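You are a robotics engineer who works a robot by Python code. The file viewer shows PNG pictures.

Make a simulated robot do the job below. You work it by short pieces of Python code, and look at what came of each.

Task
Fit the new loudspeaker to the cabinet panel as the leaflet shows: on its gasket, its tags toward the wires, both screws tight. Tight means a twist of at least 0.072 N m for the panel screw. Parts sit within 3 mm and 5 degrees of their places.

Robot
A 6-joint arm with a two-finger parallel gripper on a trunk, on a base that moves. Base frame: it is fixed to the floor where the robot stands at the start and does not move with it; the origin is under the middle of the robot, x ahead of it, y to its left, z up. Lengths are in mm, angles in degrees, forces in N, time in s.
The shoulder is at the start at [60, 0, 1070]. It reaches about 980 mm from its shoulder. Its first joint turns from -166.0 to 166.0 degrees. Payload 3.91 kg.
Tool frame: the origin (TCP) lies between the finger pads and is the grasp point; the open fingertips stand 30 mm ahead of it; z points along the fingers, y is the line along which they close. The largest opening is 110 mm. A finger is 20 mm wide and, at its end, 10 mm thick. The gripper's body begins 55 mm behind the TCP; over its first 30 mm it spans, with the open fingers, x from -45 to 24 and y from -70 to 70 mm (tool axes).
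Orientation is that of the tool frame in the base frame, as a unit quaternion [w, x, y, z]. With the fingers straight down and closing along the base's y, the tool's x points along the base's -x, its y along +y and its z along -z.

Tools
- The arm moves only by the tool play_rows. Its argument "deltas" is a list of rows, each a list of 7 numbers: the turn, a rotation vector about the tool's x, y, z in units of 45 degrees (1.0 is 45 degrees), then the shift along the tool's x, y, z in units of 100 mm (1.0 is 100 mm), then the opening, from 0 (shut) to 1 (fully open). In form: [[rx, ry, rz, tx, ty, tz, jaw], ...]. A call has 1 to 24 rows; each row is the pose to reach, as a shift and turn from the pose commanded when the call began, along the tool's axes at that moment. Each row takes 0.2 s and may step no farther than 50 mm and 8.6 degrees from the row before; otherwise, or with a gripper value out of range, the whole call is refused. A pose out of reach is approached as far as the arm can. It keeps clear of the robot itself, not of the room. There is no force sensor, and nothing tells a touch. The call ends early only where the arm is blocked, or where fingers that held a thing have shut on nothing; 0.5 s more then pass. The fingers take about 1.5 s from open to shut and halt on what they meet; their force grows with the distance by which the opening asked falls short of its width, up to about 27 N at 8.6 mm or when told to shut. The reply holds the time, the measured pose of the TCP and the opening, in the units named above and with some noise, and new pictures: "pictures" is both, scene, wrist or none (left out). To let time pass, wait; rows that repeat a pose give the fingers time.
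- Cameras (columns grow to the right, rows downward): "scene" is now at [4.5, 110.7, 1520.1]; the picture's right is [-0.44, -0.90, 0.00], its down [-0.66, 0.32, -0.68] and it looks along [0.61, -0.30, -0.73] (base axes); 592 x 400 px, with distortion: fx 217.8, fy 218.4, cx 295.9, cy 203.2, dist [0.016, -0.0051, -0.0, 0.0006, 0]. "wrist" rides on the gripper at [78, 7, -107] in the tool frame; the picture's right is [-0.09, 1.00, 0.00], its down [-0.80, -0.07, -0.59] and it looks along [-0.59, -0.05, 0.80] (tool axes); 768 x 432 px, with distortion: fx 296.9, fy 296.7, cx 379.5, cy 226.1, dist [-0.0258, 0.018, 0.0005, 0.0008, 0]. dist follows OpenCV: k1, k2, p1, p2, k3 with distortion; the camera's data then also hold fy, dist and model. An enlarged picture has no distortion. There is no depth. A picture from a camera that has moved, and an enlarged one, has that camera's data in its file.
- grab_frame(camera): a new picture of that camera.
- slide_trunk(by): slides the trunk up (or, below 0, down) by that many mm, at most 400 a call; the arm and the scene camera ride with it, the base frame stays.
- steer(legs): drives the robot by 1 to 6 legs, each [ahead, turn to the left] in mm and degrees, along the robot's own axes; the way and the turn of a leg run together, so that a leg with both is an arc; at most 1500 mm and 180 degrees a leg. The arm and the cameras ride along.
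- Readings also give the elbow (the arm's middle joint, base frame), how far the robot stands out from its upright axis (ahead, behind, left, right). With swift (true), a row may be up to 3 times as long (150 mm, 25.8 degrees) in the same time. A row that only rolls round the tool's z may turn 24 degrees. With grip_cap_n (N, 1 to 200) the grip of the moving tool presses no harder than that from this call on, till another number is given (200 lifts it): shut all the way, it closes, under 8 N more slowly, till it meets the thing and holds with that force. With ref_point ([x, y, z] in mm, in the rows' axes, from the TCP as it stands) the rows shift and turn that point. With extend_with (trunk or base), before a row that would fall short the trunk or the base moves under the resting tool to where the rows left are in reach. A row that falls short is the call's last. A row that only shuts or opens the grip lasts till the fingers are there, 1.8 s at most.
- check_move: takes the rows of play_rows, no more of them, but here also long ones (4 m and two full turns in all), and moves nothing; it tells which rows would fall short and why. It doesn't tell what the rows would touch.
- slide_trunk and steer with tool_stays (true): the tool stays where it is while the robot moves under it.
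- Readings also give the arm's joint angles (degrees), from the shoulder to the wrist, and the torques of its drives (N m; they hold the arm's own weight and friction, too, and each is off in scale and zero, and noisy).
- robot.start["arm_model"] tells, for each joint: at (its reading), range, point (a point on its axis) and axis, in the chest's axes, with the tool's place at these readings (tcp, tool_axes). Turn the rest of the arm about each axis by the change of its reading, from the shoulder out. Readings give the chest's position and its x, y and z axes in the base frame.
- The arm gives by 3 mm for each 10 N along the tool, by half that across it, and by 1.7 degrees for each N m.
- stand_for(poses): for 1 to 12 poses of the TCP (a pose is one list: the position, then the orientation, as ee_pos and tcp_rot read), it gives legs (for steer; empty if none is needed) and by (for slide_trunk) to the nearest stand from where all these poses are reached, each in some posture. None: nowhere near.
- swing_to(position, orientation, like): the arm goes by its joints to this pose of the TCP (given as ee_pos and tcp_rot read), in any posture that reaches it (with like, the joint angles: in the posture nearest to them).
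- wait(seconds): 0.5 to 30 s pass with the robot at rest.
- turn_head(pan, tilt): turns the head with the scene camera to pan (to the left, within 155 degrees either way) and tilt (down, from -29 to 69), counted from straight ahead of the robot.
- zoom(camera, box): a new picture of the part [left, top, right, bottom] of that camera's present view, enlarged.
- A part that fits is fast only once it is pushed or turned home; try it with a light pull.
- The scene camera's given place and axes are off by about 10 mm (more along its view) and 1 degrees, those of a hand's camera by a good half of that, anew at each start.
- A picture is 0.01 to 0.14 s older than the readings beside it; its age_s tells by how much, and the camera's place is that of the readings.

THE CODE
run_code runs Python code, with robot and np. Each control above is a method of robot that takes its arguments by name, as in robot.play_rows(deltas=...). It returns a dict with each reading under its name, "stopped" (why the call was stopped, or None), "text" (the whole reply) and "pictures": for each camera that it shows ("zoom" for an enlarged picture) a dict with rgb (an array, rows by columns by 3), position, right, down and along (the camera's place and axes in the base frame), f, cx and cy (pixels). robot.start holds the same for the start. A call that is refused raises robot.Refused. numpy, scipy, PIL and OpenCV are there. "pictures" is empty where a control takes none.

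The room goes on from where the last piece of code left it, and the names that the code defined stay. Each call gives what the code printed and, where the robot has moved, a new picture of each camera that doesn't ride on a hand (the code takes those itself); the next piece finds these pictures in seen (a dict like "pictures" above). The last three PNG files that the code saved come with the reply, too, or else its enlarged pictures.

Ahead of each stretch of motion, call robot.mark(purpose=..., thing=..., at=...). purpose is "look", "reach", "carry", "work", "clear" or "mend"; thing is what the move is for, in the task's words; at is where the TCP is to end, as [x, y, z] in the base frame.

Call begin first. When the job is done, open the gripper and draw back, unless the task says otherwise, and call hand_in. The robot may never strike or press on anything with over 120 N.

Request:
begin()

```text
The code runs in /workdir/runs/start0.
t: 0.0
ee_pos: [303.9, -305.0, 1048.6]
tcp_rot: [0.001, 0.0, 1.0, -0.001]
grip_width: 110.1
joint angles: [51.3, 6.5, 0.0, 123.8, 0.0, 49.7, -51.3]
joint torques: [1.65, -7.61, 0.27, -9.32, -0.08, -0.02, 0.14]
elbow: [112.5, -64.3, 1462.8]
trunk travel left (down, up): [-495.0, 115.0]
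robot x, y, heading: [-0.0, 0.3, 0.2]
stands out: [362.0, 260.0, 263.0, 374.0]
chest position: [-0.0, 0.3, 1069.5]
chest axes: [[1.0, 0.0001, 0.0], [-0.0001, 1.0, 0.0], [0.0, 0.0, 1.0]]
head pan, tilt: [-25.8, 46.9]
at 0 s; pictures: scene
```

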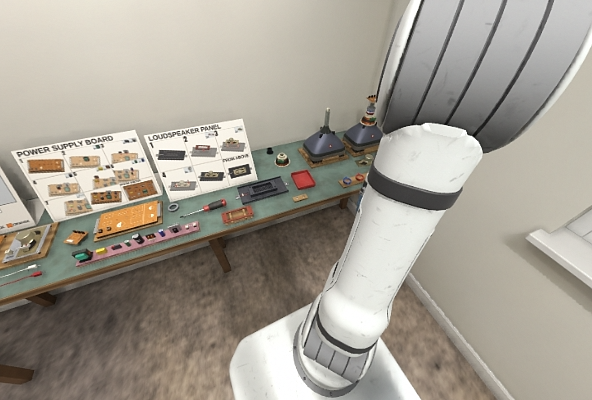

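```python
from PIL import Image
import json
print({k:v for k,v in robot.start.items() if k!='pictures'})
def sv(p,name):
    Image.fromarray(p['rgb']).save(name)
r=robot.zoom(camera='scene',box=[140,110,260,205]); sv(r['pictures']['zoom'],'a.png')
print({k:(v if k!='rgb' else v.shape) for k,v in r['pictures']['zoom'].items()})
r=robot.zoom(camera='scene',box=[160,135,340,245]); sv(r['pictures']['zoom'],'b.png')
r=robot.grab_frame(camera='wrist'); sv(r['pictures']['wrist'],'c.png')
```

```text
{'stopped': None, 'text': 't: 0.0\nee_pos: [303.9, -305.0, 1048.6]\ntcp_rot: [0.001, 0.0, 1.0, -0.001]\ngrip_width: 110.1\njoint angles: [51.3, 6.5, 0.0, 123.8, 0.0, 49.7, -51.3]\njoint torques: [1.65, -7.61, 0.27, -9.32, -0.08, -0.02, 0.14]\nelbow: [112.5, -64.3, 1462.8]\ntrunk travel left (down, up): [-495.0, 115.0]\nrobot x, y, heading: [-0.0, 0.3, 0.2]\nstands out: [362.0, 260.0, 263.0, 374.0]\nchest position: [-0.0, 0.3, 1069.5]\nchest axes: [[1.0, 0.0001, 0.0], [-0.0001, 1.0, 0.0], [0.0, 0.0, 1.0]]\nhead pan, tilt: [-25.8, 46.9]', 't': 0.0, 'ee_pos': [303.9, -305.0, 1048.6], 'tcp_rot': [0.001, 0.0, 1.0, -0.001], 'grip_width': 110.1, 'joint angles': [51.3, 6.5, 0.0, 123.8, 0.0, 49.7, -51.3], 'joint torques': [1.65, -7.61, 0.27, -9.32, -0.08, -0.02, 0.14], 'elbow': [112.5, -64.3, 1462.8], 'trunk travel left (down, up)': [-495.0, 115.0], 'robot x, y, heading': [-0.0, 0.3, 0.2], 'stands out': [362.0, 260.0, 263.0, 374.0], 'chest position': [-0.0, 0.3, 1069.5], 'chest axes': [[1.0, 0.0001, 0.0], [-0.0001, 1.0, 0.0], [0.0, 0.0, 1.0]], 'head pan, tilt': [-25.8, 46.9], 'arm_model': {'at': [51.3, 6.45, 0.0, 123.81, 0.0, 49.74, -51.3], 'range': [[-164.0, 164.0], [-84.0, 118.0], [0.0, 0.0], [2.0, 147.0], [-164.0, 164.0], [-115.0, 115.0], [-172.0, 172.0]], 'point': [[60.0, 0.0, -159.8],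 [60.0, 0.0, 0.2], [68.4, -10.5, 119.4], [111.6, -64.4, 393.4], [183.3, -154.0, 345.7], [303.4, -303.8, 183.1], [303.4, -303.8, 113.1]], 'axis': [[0.0, 0.0, -1.0], [0.7804, 0.6253, 0.0], [0.0, 0.0, 0.0], [0.7804, 0.6253, 0.0], [0.4772, -0.5955, -0.6463], [0.7804, 0.6253, 0.0], [0.0, -0.0001, -1.0]], 'slides': [False, False, False, False, False, False, False], 'tcp': [303.4, -303.8, -21.9], 'tool_axes': [[-1.0, -0.0001, 0.0], [-0.0001, 1.0, -0.0001], [0.0, -0.0001, -1.0]]}}
{'position': array([   4.5,  110.7, 1520.1]), 'right': array([-0.4357, -0.9001,  0.    ]), 'down': array([-0.6577,  0.3184, -0.6826]), 'along': array([ 0.6144, -0.2975, -0.7308]), 'f': 919.8, 'cx': 699.0, 'cy': 391.3, 'age_s': 0.113, 'rgb': (399, 592, 3)}
at 0 s; pictures: a.png, b.png, c.png
```

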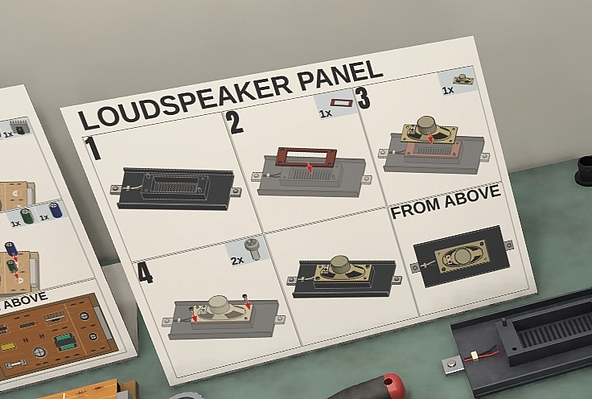

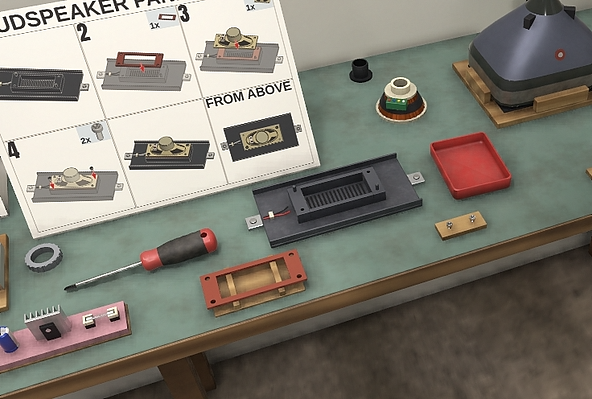

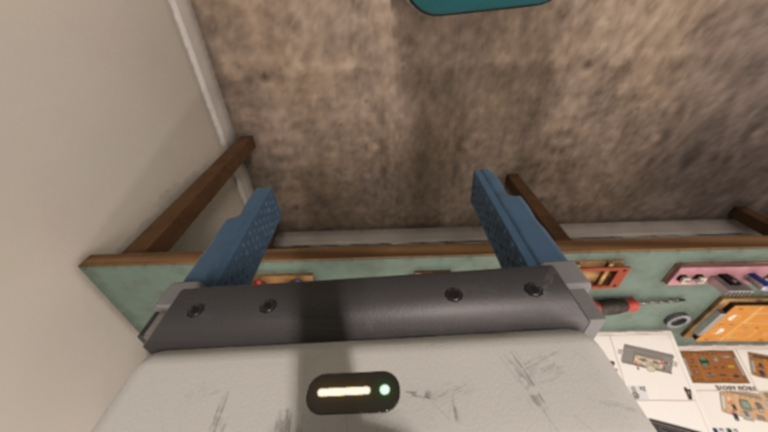

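```python
def zm(cam,box,name=None):
    r=robot.zoom(camera=cam,box=box); p=r['pictures']['zoom']
    if name: sv(p,name)
    return p
zm('scene',[290,100,410,200],'a.png')
zm('scene',[0,160,200,300],'b.png')
zm('scene',[215,165,325,235],'c.png')
```

```text
at 0 s; pictures: a.png, b.png, c.png
```

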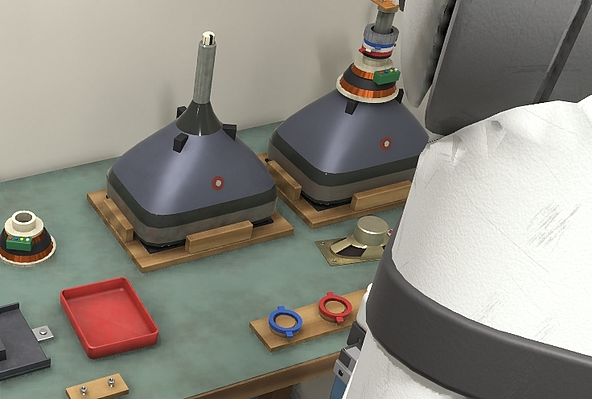

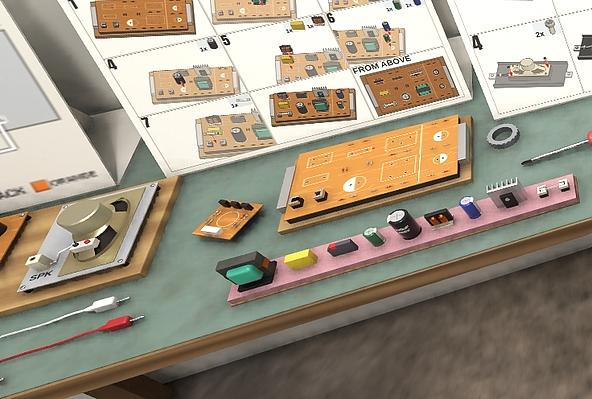

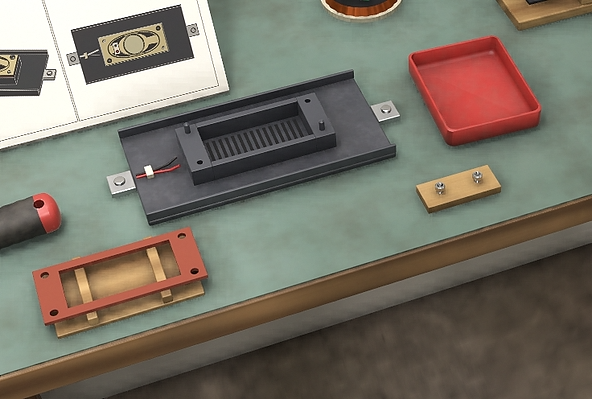

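```python
import cv2
from scipy.spatial.transform import Rotation as Rot
def ray(p,u,v):
    if 'dist' in p and p['dist'] is not None:
        K=np.array([[p['f'],0,p['cx']],[0,p.get('fy',p['f']),p['cy']],[0,0,1]])
        x,y=cv2.undistortPoints(np.array([[[u,v]]],float),K,np.array(p['dist'],float))[0,0]
    else:
        x=(u-p['cx'])/p['f']; y=(v-p['cy'])/p['f']
    d=x*np.array(p['right'])+y*np.array(p['down'])+np.array(p['along'])
    return np.array(p['position'],float), d/np.linalg.norm(d)
def onz(p,u,v,z):
    o,d=ray(p,u,v); return o+d*(z-o[2])/d[2]
def tri(obs):
    A=np.zeros((3,3));b=np.zeros(3); R=[]
    for p,u,v in obs:
        o,d=ray(p,u,v); M=np.eye(3)-np.outer(d,d); A+=M;b+=M@o; R.append((M,o))
    X=np.linalg.solve(A,b); return X,[round(float(np.linalg.norm(M@(X-o))),2) for M,o in R]
def proj(p,X):
    d=np.array(X,float)-np.array(p['position'])
    x=d@p['right']/(d@p['along']); y=d@p['down']/(d@p['along'])
    if 'dist' in p and p['dist'] is not None:
        k1,k2,p1,p2,k3=p['dist']; r2=x*x+y*y; s=1+k1*r2+k2*r2*r2
        x,y=x*s+2*p1*x*y+p2*(r2+2*x*x), y*s+p1*(r2+2*y*y)+2*p2*x*y
    return np.array([p['f']*x+p['cx'],p.get('fy',p['f'])*y+p['cy']])
np.set_printoptions(precision=2,suppress=True,linewidth=150)
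w0=zm('wrist',[560,235,740,336],'a.png')
s0=zm('scene',[160,180,260,247],'b.png')
s0b=zm('scene',[330,135,400,185],'c.png')
r=robot.grab_frame(camera='wrist');print({k:v for k,v in r['pictures']['wrist'].items() if k!='rgb'})
```

```text
{'position': array([ 227.1, -297.5, 1154. ]), 'right': array([ 0.09,  1.  , -0.  ]), 'down': array([ 0.8 , -0.07,  0.59]), 'along': array([ 0.59, -0.05, -0.8 ]), 'f': 296.9, 'cx': 379.5, 'cy': 226.1, 'fy': 296.7, 'dist': array([-0.03,  0.02,  0.  ,  0.  ,  0.  ]), 'model': 'radial', 'age_s': 0.097}
at 0 s; pictures: a.png, b.png, c.png
```

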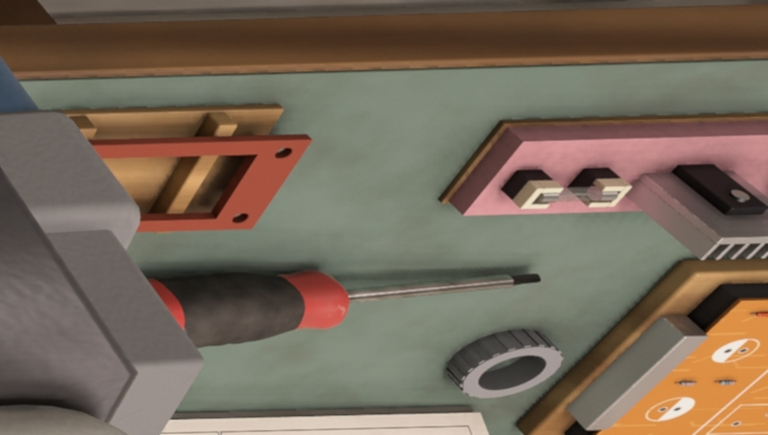

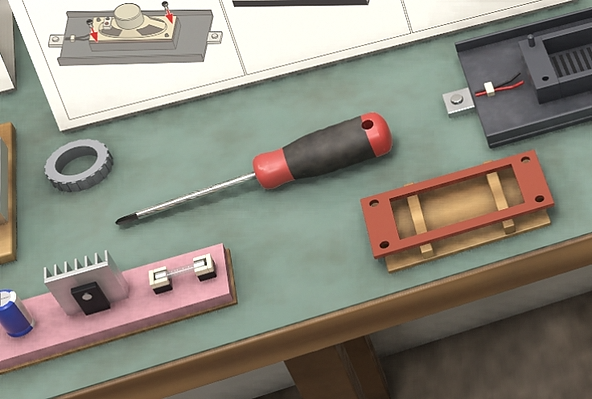

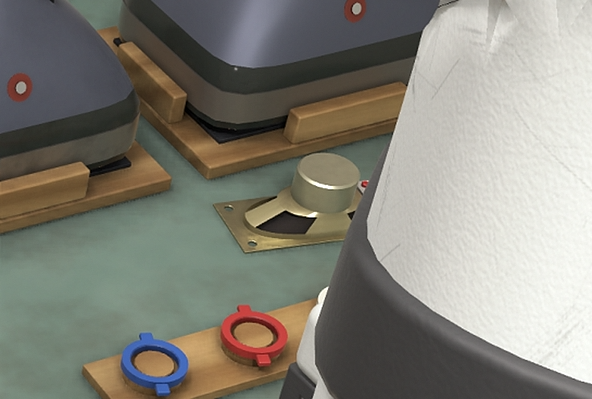

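```python
print(tri([(w0,540,278),(s0,116,223)]))
print(tri([(w0,283,153),(s0,384,245)]))
print(tri([(w0,240,218),(s0,375,203)]))
print(tri([(w0,501,121),(s0,237,303)]))
print(tri([(w0,484,413),(s0,60,131)]))
```

```text
(array([796.5 , 313.5 , 741.33]), [10.33, 10.33])
(array([675.12, 132.42, 755.83]), [8.33, 8.33])
(array([717.55, 129.29, 756.35]), [8.93, 8.93])
(array([682.98, 242.41, 738.15]), [9.07, 9.07])
(array([917.91, 344.79, 740.65]), [11.82, 11.82])
at 0 s; pictures: none, as the robot has not moved
```

```python
S=robot.grab_frame(camera='scene')['pictures']['scene']
for n,(u,v) in dict(panel=(262,190),gasket=(237,214),screws=(300,198),tray=(302,180),spk=(365,161),sd_tip=(180,217),sd_end=(226,202),edgeL=(100,267),edgeM=(240,225),edgeR=(350,192),leg=(216,240),legfoot=(227,270),backR=(380,125)).items():
    print(n,onz(S,u,v,740))
print(onz(S,227,270,0))
im=cv2.resize(S['rgb'],None,fx=2.5,fy=2.5,interpolation=cv2.INTER_CUBIC);Image.fromarray(im).save('a.png')
zm('scene',[215,145,255,172],'b.png');zm('scene',[160,160,205,190],'c.png');
```

```text
panel [821.25 -89.16 740.  ]
gasket [718.4  71.4 740. ]
screws [ 683.41 -240.87  740.  ]
tray [ 800.89 -311.77  740.  ]
spk [ 789.92 -727.24  740.  ]
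sd_tip [815.17 312.34 740.  ]
sd_end [817.48  99.26 740.  ]
edgeL [687.28 612.73 740.  ]
edgeM [649.53  76.63 740.  ]
edgeR [ 609.91 -491.39  740.  ]
leg [616.49 189.73 740.  ]
legfoot [462.46 180.29 740.  ]
backR [ 1094.98 -1100.49   740.  ]
[896.88 246.31   0.  ]
at 0 s; pictures: a.png, b.png, c.png
```

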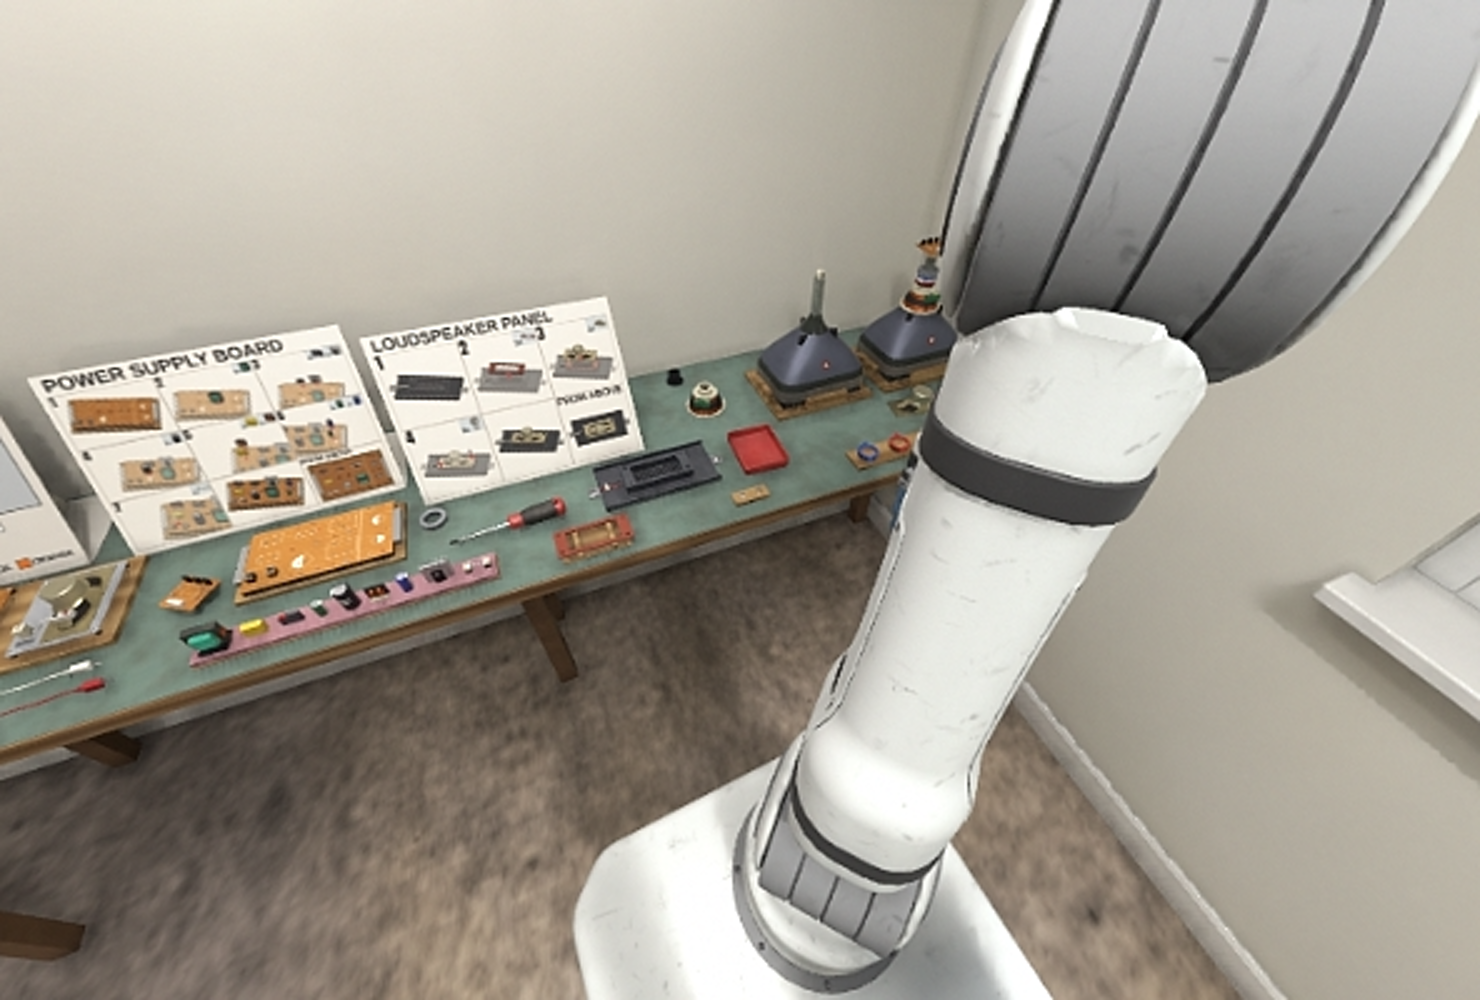

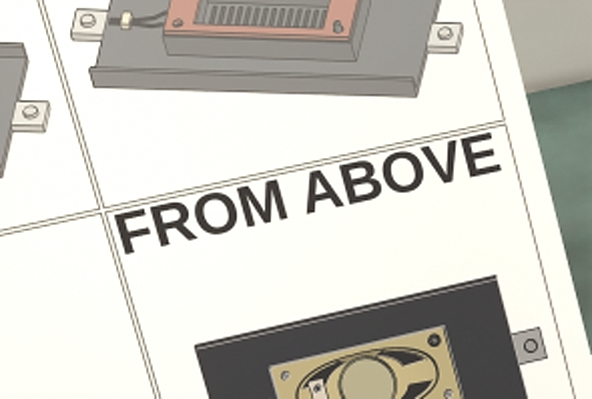

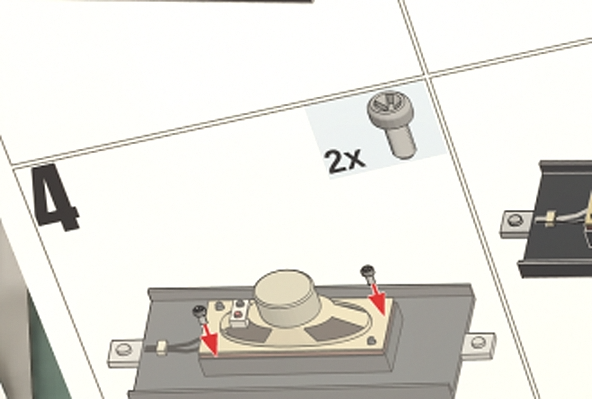

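```python
def mont(ps,name,cols=2):
    ims=[p['rgb'] if isinstance(p,dict) else p for p in ps]
    h=max(i.shape[0] for i in ims);w=max(i.shape[1] for i in ims)
    rows=(len(ims)+cols-1)//cols
    M=np.zeros((rows*h,cols*w,3),np.uint8)
    for k,i in enumerate(ims): M[k//cols*h:k//cols*h+i.shape[0],k%cols*w:k%cols*w+i.shape[1]]=i
    Image.fromarray(M).save(name)
def zc(cam,u,v,w):
    W,H=(592,400) if cam=='scene' else (768,432)
    h=w*H/W
    l=min(max(u-w/2,0),W-w); t=min(max(v-h/2,0),H-h)
    return zm(cam,[int(round(l)),int(round(t)),int(round(l+w)),int(round(t+h))])
mont([zc('scene',239,171,36),zc('scene',229,145,40),zc('scene',204,149,40),zc('scene',211,175,36)],'a.png')
mont([zc('scene',262,188,40),zc('scene',300,198,24),zc('scene',237,214,44),zc('scene',203,208,54)],'b.png')
mont([zc('scene',186,215,20),zc('scene',215,205,28),zc('scene',365,161,24),zc('scene',25,245,54)],'c.png')
```

```text
at 0 s; pictures: a.png, b.png, c.png
```

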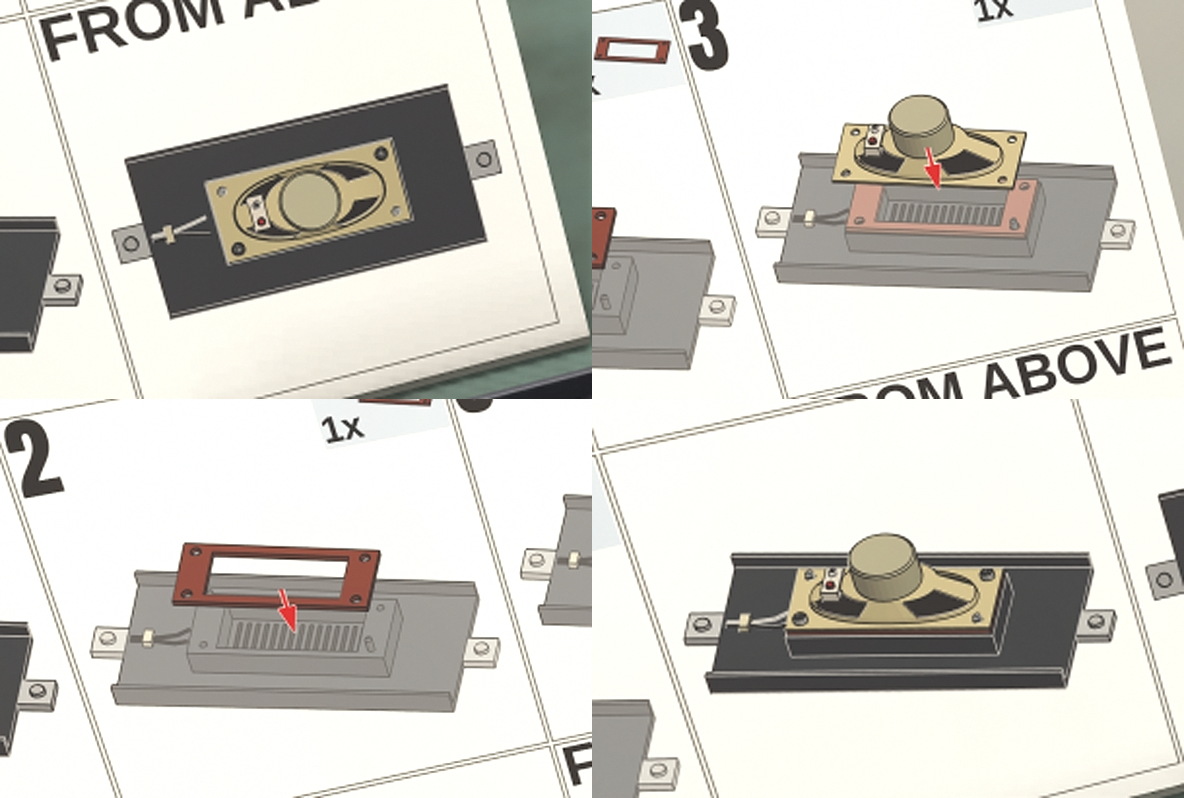

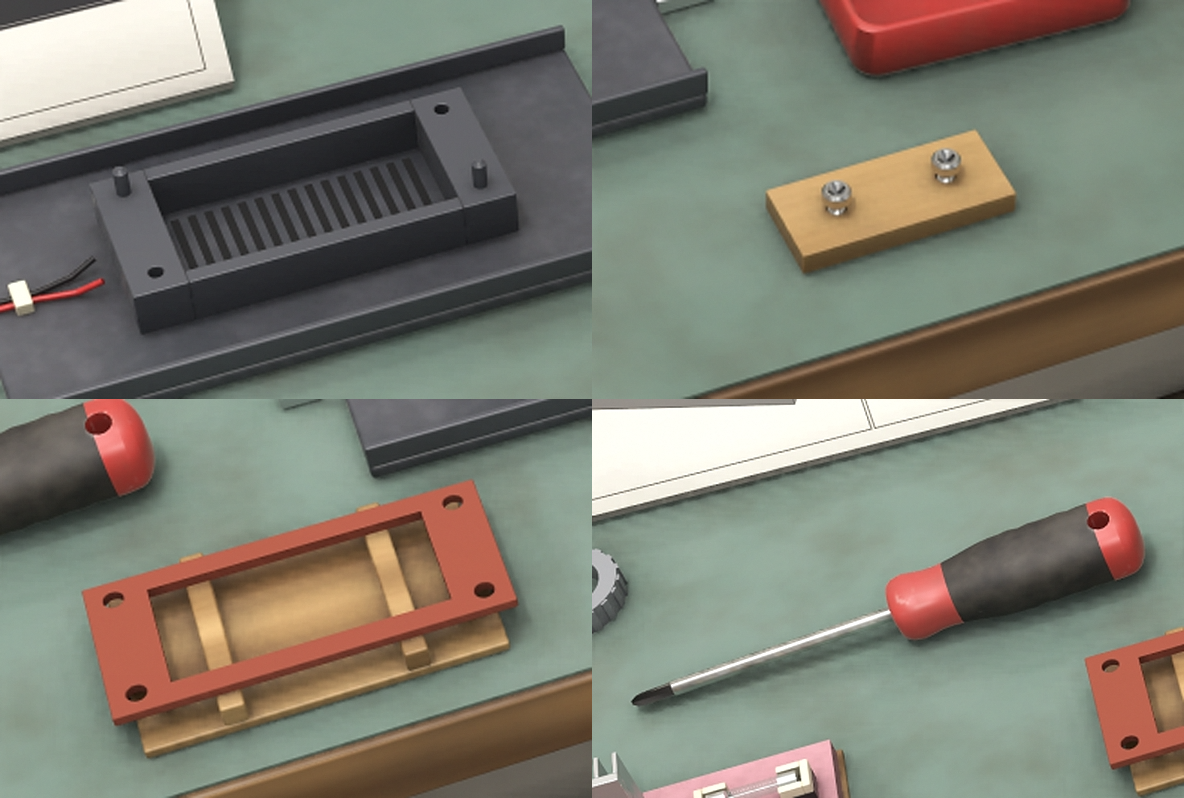

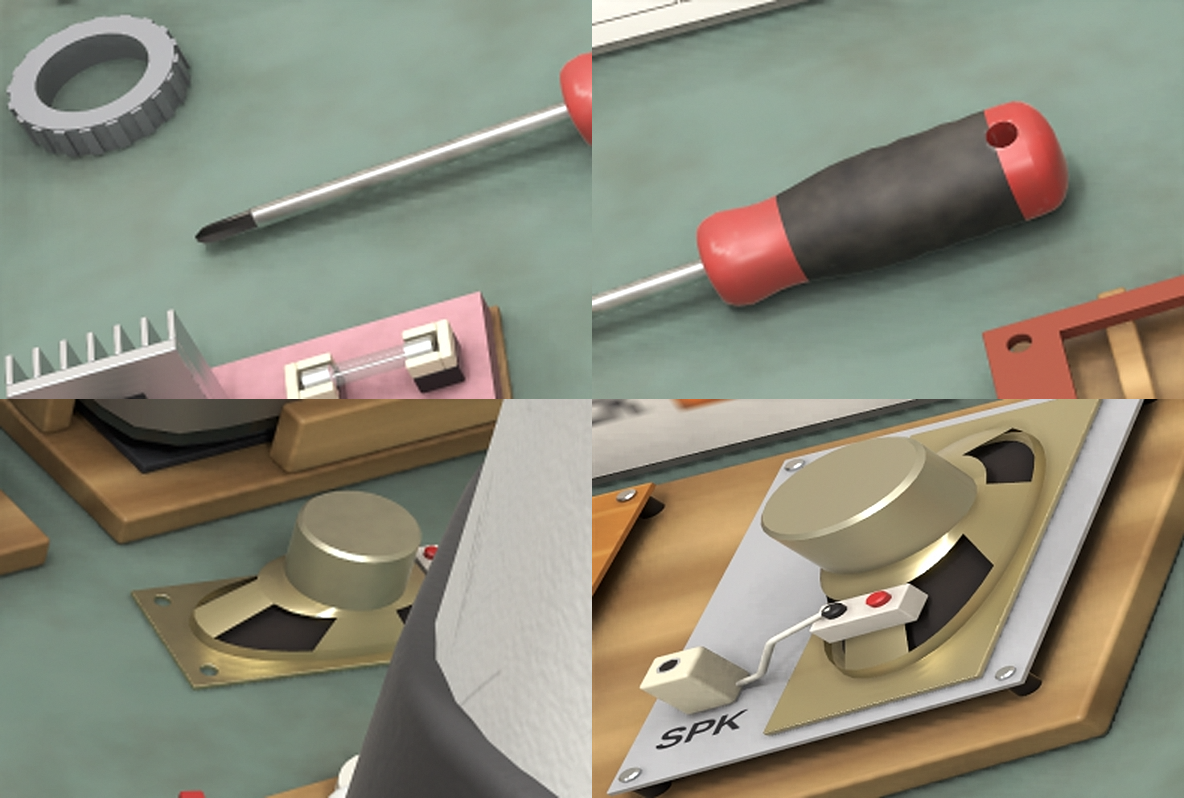

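```python
V0={'panel':zc('scene',262,188,48),'gasket':zc('scene',237,214,48),'screws':zc('scene',300,198,30),'spk':zc('scene',365,161,30),'sd':zc('scene',203,208,54)}
print(robot.grab_frame(camera='scene').keys())
robot.mark(purpose='reach',thing='gasket',at=[365,-591,1049])
r=robot.steer(legs=[[100,-35],[240,0]])
print(r['text'])
```

```text
dict_keys(['stopped', 'text', 'taken', 'pictures'])
t: 4.0
ee_pos: [357.1, -589.9, 1048.2]
tcp_rot: [0.0, 0.302, 0.953, 0.001]
grip_width: 110.1
joint angles: [51.3, 6.5, 0.0, 123.8, 0.0, 49.7, -51.3]
joint torques: [1.56, -7.68, 0.44, -9.39, -0.13, 0.02, 0.22]
elbow: [337.2, -283.7, 1461.3]
trunk travel left (down, up): [-495.0, 115.0]
robot x, y, heading: [287.1, -167.4, -35.3]
stands out: [362.0, 260.0, 263.0, 374.0]
chest position: [283.9, -166.8, 1069.5]
chest axes: [[0.817, -0.5766, -0.0005], [0.5766, 0.817, 0.0001], [0.0003, -0.0003, 1.0]]
head pan, tilt: [-25.8, 46.9]
at 4 s; pictures: scene, 029_zoom.png, 030_zoom.png, 031_zoom.png
```

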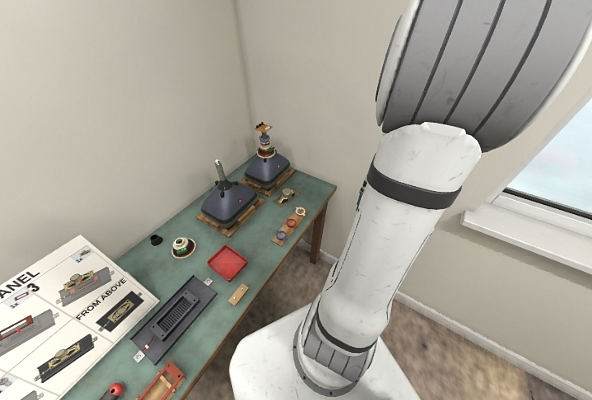

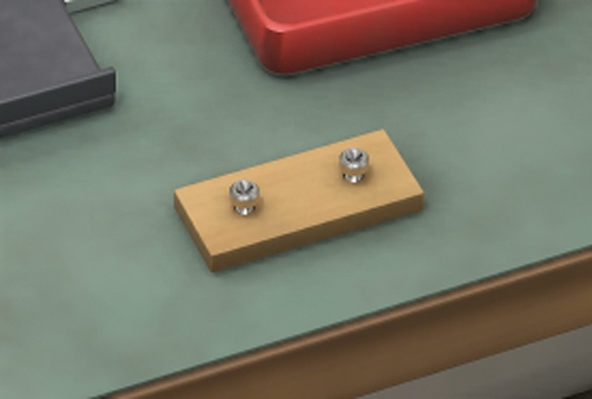

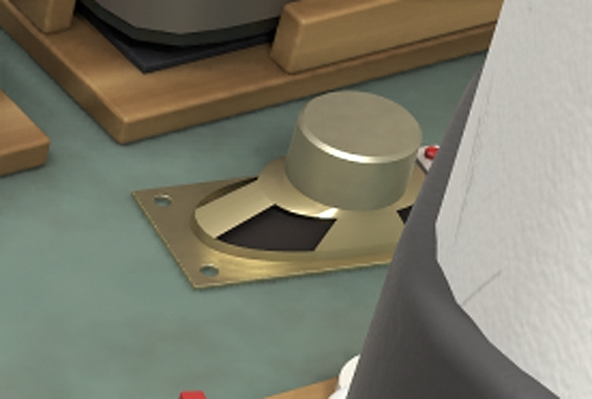

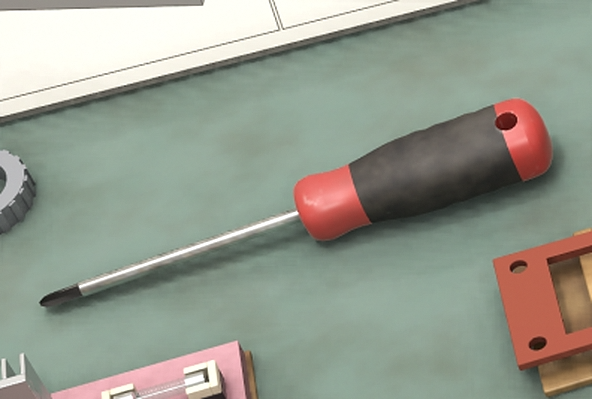

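```python
V1={'panel':zc('scene',176,316,90),'screws':zc('scene',239,294,40),'spk':zc('scene',286,196,40),'spkwide':zc('scene',275,190,140)}
mont(list(V1.values()),'a.png')
mont([V0['panel'],V0['gasket']],'c.png')
robot.mark(purpose='look',thing='cabinet panel',at=[357,-590,1048])
r=robot.turn_head(pan=32,tilt=58)
print(r['text']); print({k:v for k,v in r['pictures']['scene'].items() if k!='rgb'})
```

```text
t: 5.7
ee_pos: [356.7, -589.5, 1048.4]
tcp_rot: [0.0, 0.302, 0.953, 0.001]
grip_width: 110.1
joint angles: [51.3, 6.5, 0.0, 123.8, 0.0, 49.7, -51.3]
joint torques: [1.38, -7.5, 0.42, -9.49, -0.07, 0.01, 0.1]
elbow: [337.2, -283.7, 1461.3]
trunk travel left (down, up): [-495.0, 115.0]
robot x, y, heading: [287.0, -167.4, -35.3]
stands out: [361.0, 260.0, 275.0, 374.0]
chest position: [283.5, -166.5, 1069.5]
chest axes: [[0.8171, -0.5766, 0.0], [0.5766, 0.8171, 0.0], [0.0, 0.0, 1.0]]
head pan, tilt: [31.9, 58.0]
{'position': array([ 384.7,   -4.6, 1504. ]), 'right': array([-0.06, -1.  ,  0.  ]), 'down': array([-0.85,  0.05, -0.53]), 'along': array([ 0.53, -0.03, -0.85]), 'f': 217.8, 'cx': 295.9, 'cy': 203.2, 'fy': 218.4, 'dist': array([ 0.02, -0.01, -0.  ,  0.  ,  0.  ]), 'model': 'radial', 'age_s': 0.099}
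at 6 s; pictures: scene, a.png, c.png
```

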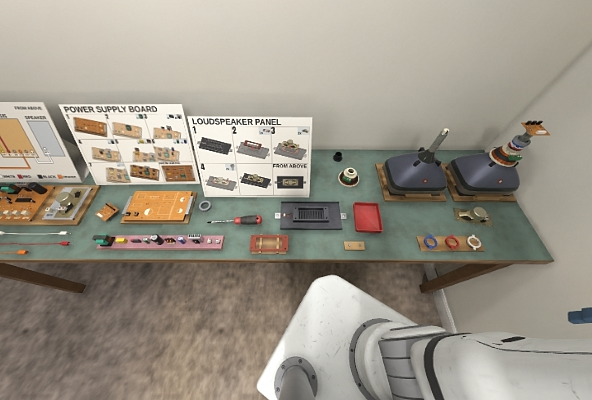

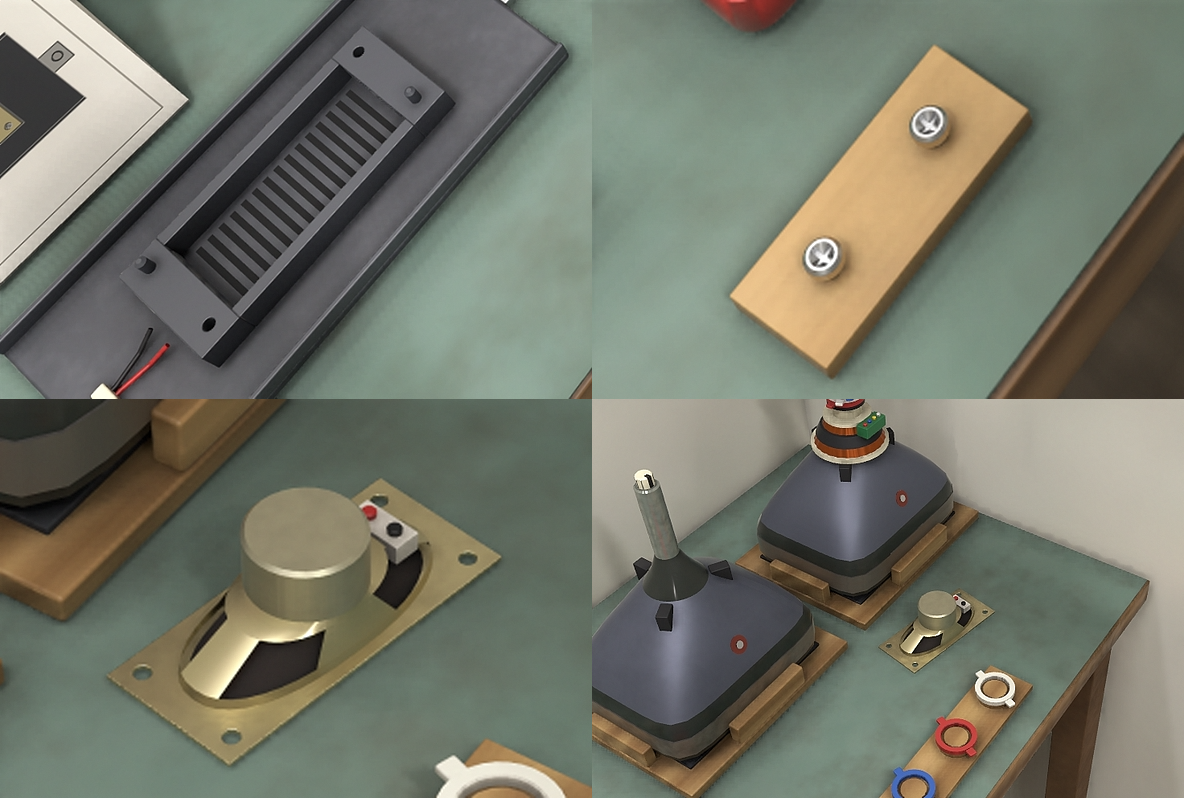

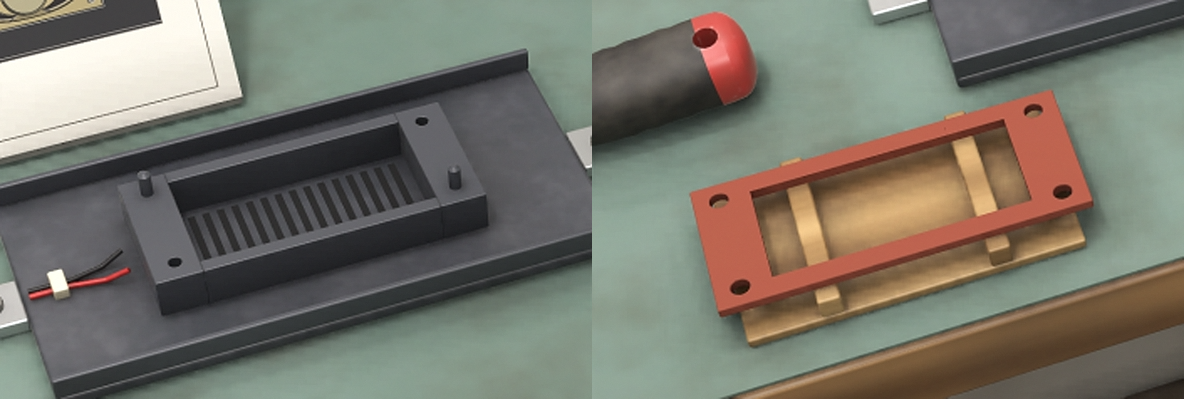

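```python
V2={'panel':zc('scene',311,214,48),'gasket':zc('scene',269,244,48),'screws':zc('scene',354,245,36),'spk':zc('scene',472,214,48),'sd':zc('scene',234,221,64),'wide':zc('scene',300,222,150)}
mont([V2['panel'],V2['gasket'],V2['screws'],V2['spk']],'a.png')
mont([V2['sd'],V2['wide'],zc('scene',290,182,40),zc('scene',222,181,44)],'b.png')
print(repr(r['pictures']['scene']['right'].tolist()))
```

```text
[-0.0573, -0.9984, 0.0]
at 6 s; pictures: a.png, b.png
```

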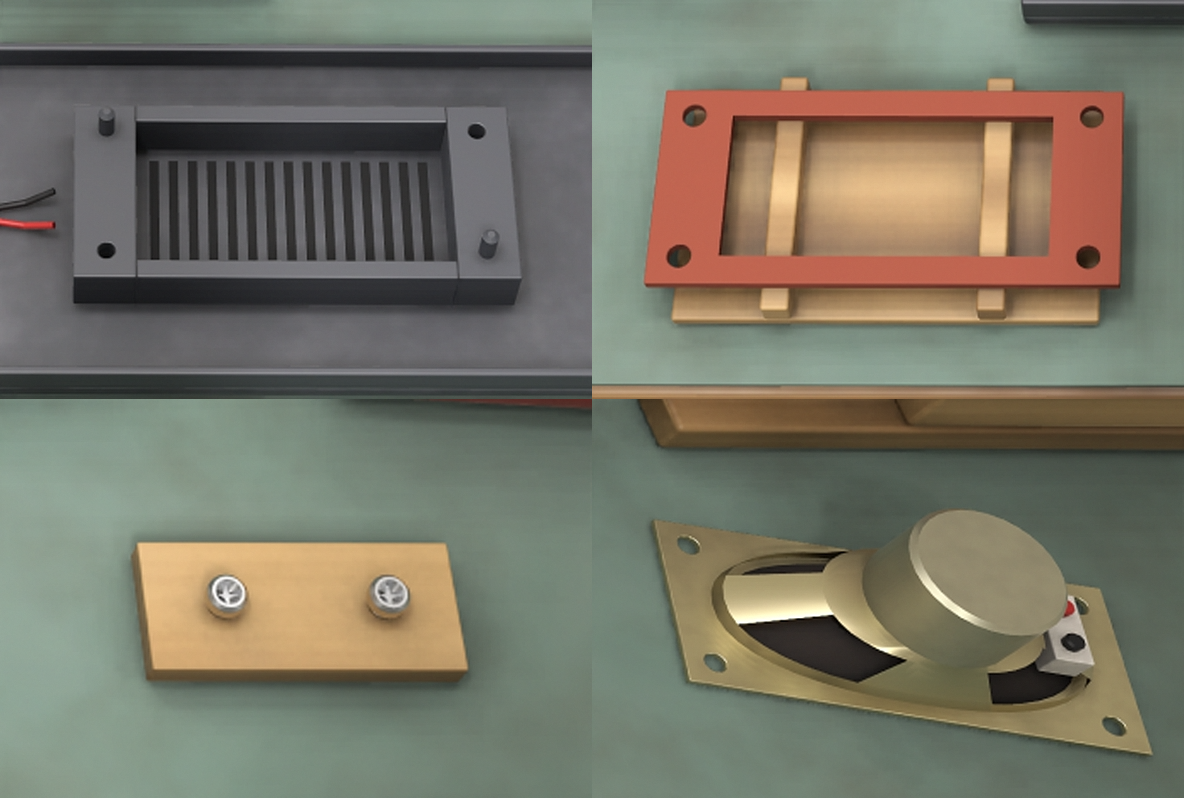

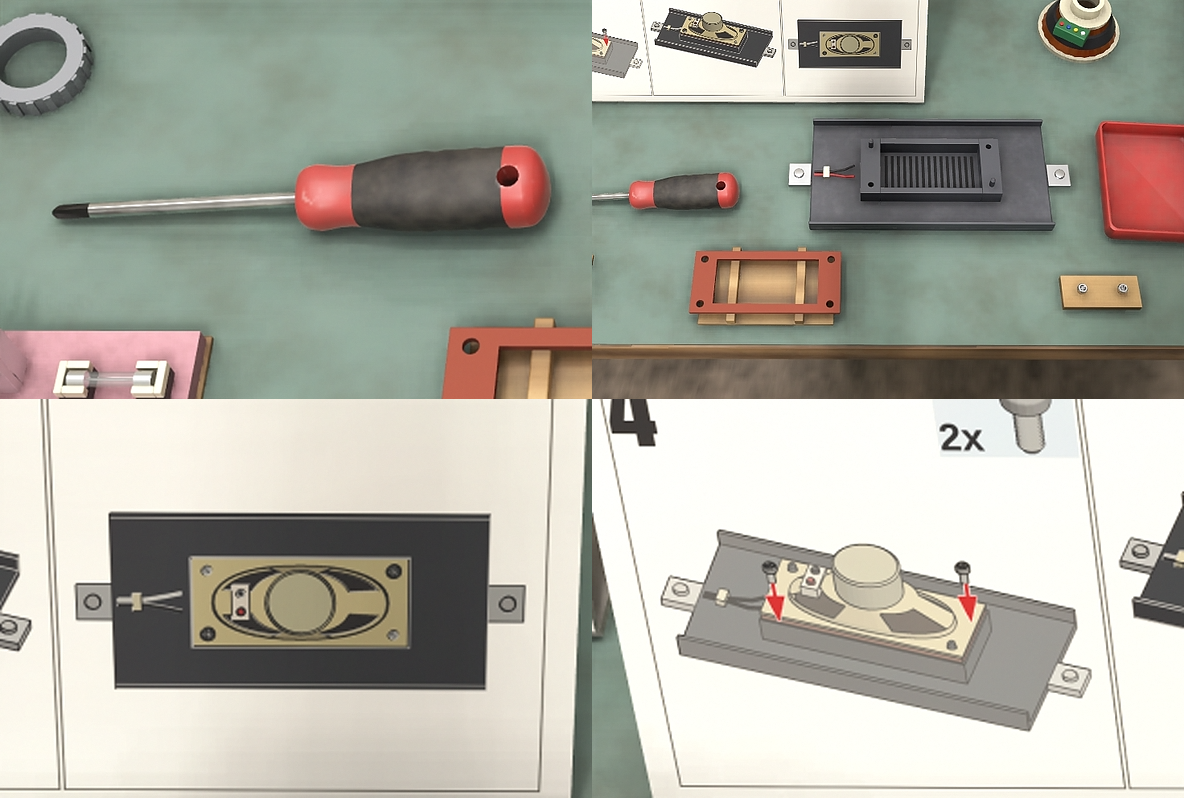

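```python
from scipy.optimize import least_squares
from scipy.sparse import lil_matrix
OBS=[] # (pic, cam, viewid, name, u, v)
def add(p,cam,view,**pts):
    for n,(u,v) in pts.items(): OBS.append((p,cam,view,n,u,v))
add(V0['panel'],'s','s0',hA=(175,262),hB=(421.5,121),pA=(145,173),pB=(454.5,168))
add(V0['gasket'],'s','s0',gFL=(127,201),gFR=(441,110),gNL=(148,287),gNR=(470,191))
add(V0['screws'],'s','s0',s1=(244,190),s2=(354,158),bFL=(174,191),bFR=(384,129),bNL=(211,258),bNR=(424,193))
add(V0['spk'],'s','s0',kFL=(162,201),kNL=(209,271),kM=(360,126))
add(V0['sd'],'s','s0',tip=(39,302),hang=(506,121))
add(V1['panel'],'s','s1',hA=(209,324.5),hB=(358.5,52),pA=(141,263),pB=(411,92))
add(V1['screws'],'s','s1',s1=(229,256),s2=(336,123),bFL=(138,296),bFR=(343,45),bNL=(238,371),bNR=(438,110))
add(V1['spk'],'s','s1',kFL=(143,273),kNL=(231.5,338),kNR=(467.5,159),kM=(305.5,133))
add(V2['panel'],'s','s2',hA=(106.5,250),hB=(476.5,131),pA=(106,112),pB=(490.5,234))
add(V2['gasket'],'s','s2',gFL=(102.5,115.5),gFR=(500,116.5),gNL=(87,255.5),gNR=(496,256.5))
add(V2['screws'],'s','s2',s1=(228,193),s2=(390,193),bFL=(138,144),bFR=(446,145),bNL=(152,271),bNR=(468,271))
add(V2['spk'],'s','s2',kFL=(96,146),kNL=(123.5,263.5),kNR=(522,327),kM=(396,173))
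add(V2['sd'],'s','s2',tip=(52,212),hang=(508,175))
add(w0,'w','w0',tip=(540,278),gNL=(283,153),gFL=(240,218))
CAL={'s':np.zeros(6),'w':np.zeros(6)}
def corr(p,cam,c=None,extra=None):
    c=CAL[cam] if c is None else c
    A=np.array([p['right'],p['down'],p['along']]).T
    pos=np.array(p['position'])+A@c[3:6]
    A=A@Rot.from_rotvec(np.radians(c[:3])).as_matrix()
    if extra is not None:
        pos=pos+extra[3:]; A=Rot.from_rotvec(np.radians(extra[:3])).as_matrix()@A
    q=dict(p); q.update(position=pos,right=A[:,0],down=A[:,1],along=A[:,2]); return q
EXTRA=[] # functions (cal,pts,views)->residuals
PT={};VW={}
def ba(verbose=True):
    global PT,VW
    names=sorted({o[3] for o in OBS}); views=sorted({o[2] for o in OBS})
    X0=[PT[n] if n in PT else tri([(corr(o[0],o[1]),o[4],o[5]) for o in OBS if o[3]==n])[0] for n in names]
    x0=np.concatenate([CAL['s'],CAL['w'],np.zeros(6*len(views)),np.ravel(X0)])
    def unpack(x):
        cal={'s':x[:6],'w':x[6:12]}
        vw={v:x[12+6*i:18+6*i] for i,v in enumerate(views)}
        k=12+6*len(views)
        return cal,vw,{n:x[k+3*i:k+3*i+3] for i,n in enumerate(names)}
    def res(x,show=False):
        cal,vw,pts=unpack(x); out=[]; cache={}
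        for p,cam,view,n,u,v in OBS:
            if id(p) not in cache: cache[id(p)]=corr(p,cam,cal[cam],vw[view])
            e=proj(cache[id(p)],pts[n])-(u,v); out+=list(e/1.2)
            if show and np.hypot(*e)>2.5: print('big',view,n,e)
        out+=list(cal['s']/[1,1,1,8,8,12])+list(cal['w']/[.6,.6,.6,5,5,7])
        for v in views:
            out+=list(vw[v]/([.05,.05,.15,2,2,.4] if v in('s0','w0') else [.06,.06,.06,.3,.3,.3]))
        for f in EXTRA: out+=list(f(cal,pts,vw))
        return np.array(out)
    s=least_squares(res,x0,loss='soft_l1',f_scale=2)
    cal,VW,PT=unpack(s.x); CAL.update(cal); res(s.x,True)
    C=np.linalg.inv(s.jac.T@s.jac); sd=np.sqrt(np.diag(C)); sc,_,sp=unpack(sd)
    print('cost',s.cost,'cal',cal,'sd',sc)
    if verbose:
        for n in names: print(n,PT[n],sp[n])
ba()
```

```text
cost 9.412203778332952 cal {'s': array([-0.14,  0.38, -0.37, -3.85,  6.51,  5.59]), 'w': array([-0.28,  0.66,  0.42,  1.56, -0.06, -5.98])} sd {'s': array([0.13, 0.2 , 0.23, 1.76, 4.85, 5.81]), 'w': array([0.5 , 0.41, 0.36, 3.98, 4.19, 6.84])}
bFL [ 667.47 -194.36  765.67] [3.09 2.66 6.48]
bFR [ 663.13 -263.67  766.71] [3.17 2.74 6.52]
bNL [ 637.39 -192.52  765.54] [2.92 2.54 6.46]
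bNR [ 633.62 -262.15  766.44] [3.   2.63 6.5 ]
gFL [696.25 126.8  774.52] [3.34 3.19 6.4 ]
gFR [689.79  12.89 775.38] [3.22 2.89 6.49]
gNL [654.4  129.1  774.66] [3.17 3.06 6.23]
gNR [647.89  15.28 775.42] [2.97 2.74 6.45]
hA [761.37 -27.1  781.39] [3.61 3.1  6.51]
hB [ 796.62 -143.19  782.01] [3.91 3.16 6.6 ]
hang [763.18 113.01 789.04] [3.83 3.4  6.6 ]
kFL [ 776.99 -652.19  762.27] [5.09 5.02 7.18]
kM [ 742.05 -700.95  802.43] [5.05 5.24 7.14]
kNL [ 736.28 -642.33  762.1 ] [4.77 4.79 7.1 ]
kNR [ 707.96 -750.24  764.85] [5.57 7.72 8.95]
pA [802.24 -29.4  792.98] [3.88 3.26 6.54]
pB [ 755.45 -141.22  790.89] [3.64 2.99 6.56]
s1 [ 651.82 -210.15  773.72] [3.02 2.61 6.47]
s2 [ 649.99 -246.3   773.42] [3.06 2.65 6.49]
tip [768.97 303.17 763.97] [4.22 4.02 6.84]
at 6 s; pictures: none, as the robot has not moved
```

```python
for i in range(4):
    p=robot.grab_frame(camera='wrist')['pictures']['wrist']; print(p['position'].tolist(),p['right'].tolist(),p['down'].tolist(),p['along'].tolist())
for i in range(2):
    p=robot.grab_frame(camera='scene')['pictures']['scene']; print(p['position'].tolist(),p['right'].tolist(),p['along'].tolist())
F0=[zc('wrist',250,225,170),zc('wrist',505,210,170)]
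mont(F0,'a.png')
F1=zc('scene',575,317,36); sv(F1,'b.png')
```

```text
[297.7, -541.5, 1154.1] [0.6477, 0.762, 0.0009] [0.6123, -0.5212, 0.5945] [0.4535, -0.3845, -0.8041]
[297.7, -541.5, 1154.1] [0.6477, 0.762, 0.0009] [0.6123, -0.5212, 0.5945] [0.4535, -0.3845, -0.8041]
[297.7, -541.5, 1154.1] [0.6477, 0.762, 0.0009] [0.6123, -0.5212, 0.5945] [0.4535, -0.3845, -0.8041]
[297.7, -541.5, 1154.1] [0.6477, 0.762, 0.0009] [0.6123, -0.5212, 0.5945] [0.4535, -0.3845, -0.8041]
[384.7, -4.6, 1504.0] [-0.0573, -0.9984, 0.0] [0.5297, -0.0304, -0.8476]
[384.7, -4.6, 1504.0] [-0.0573, -0.9984, 0.0] [0.5297, -0.0304, -0.8476]
at 6 s; pictures: a.png, b.png
```

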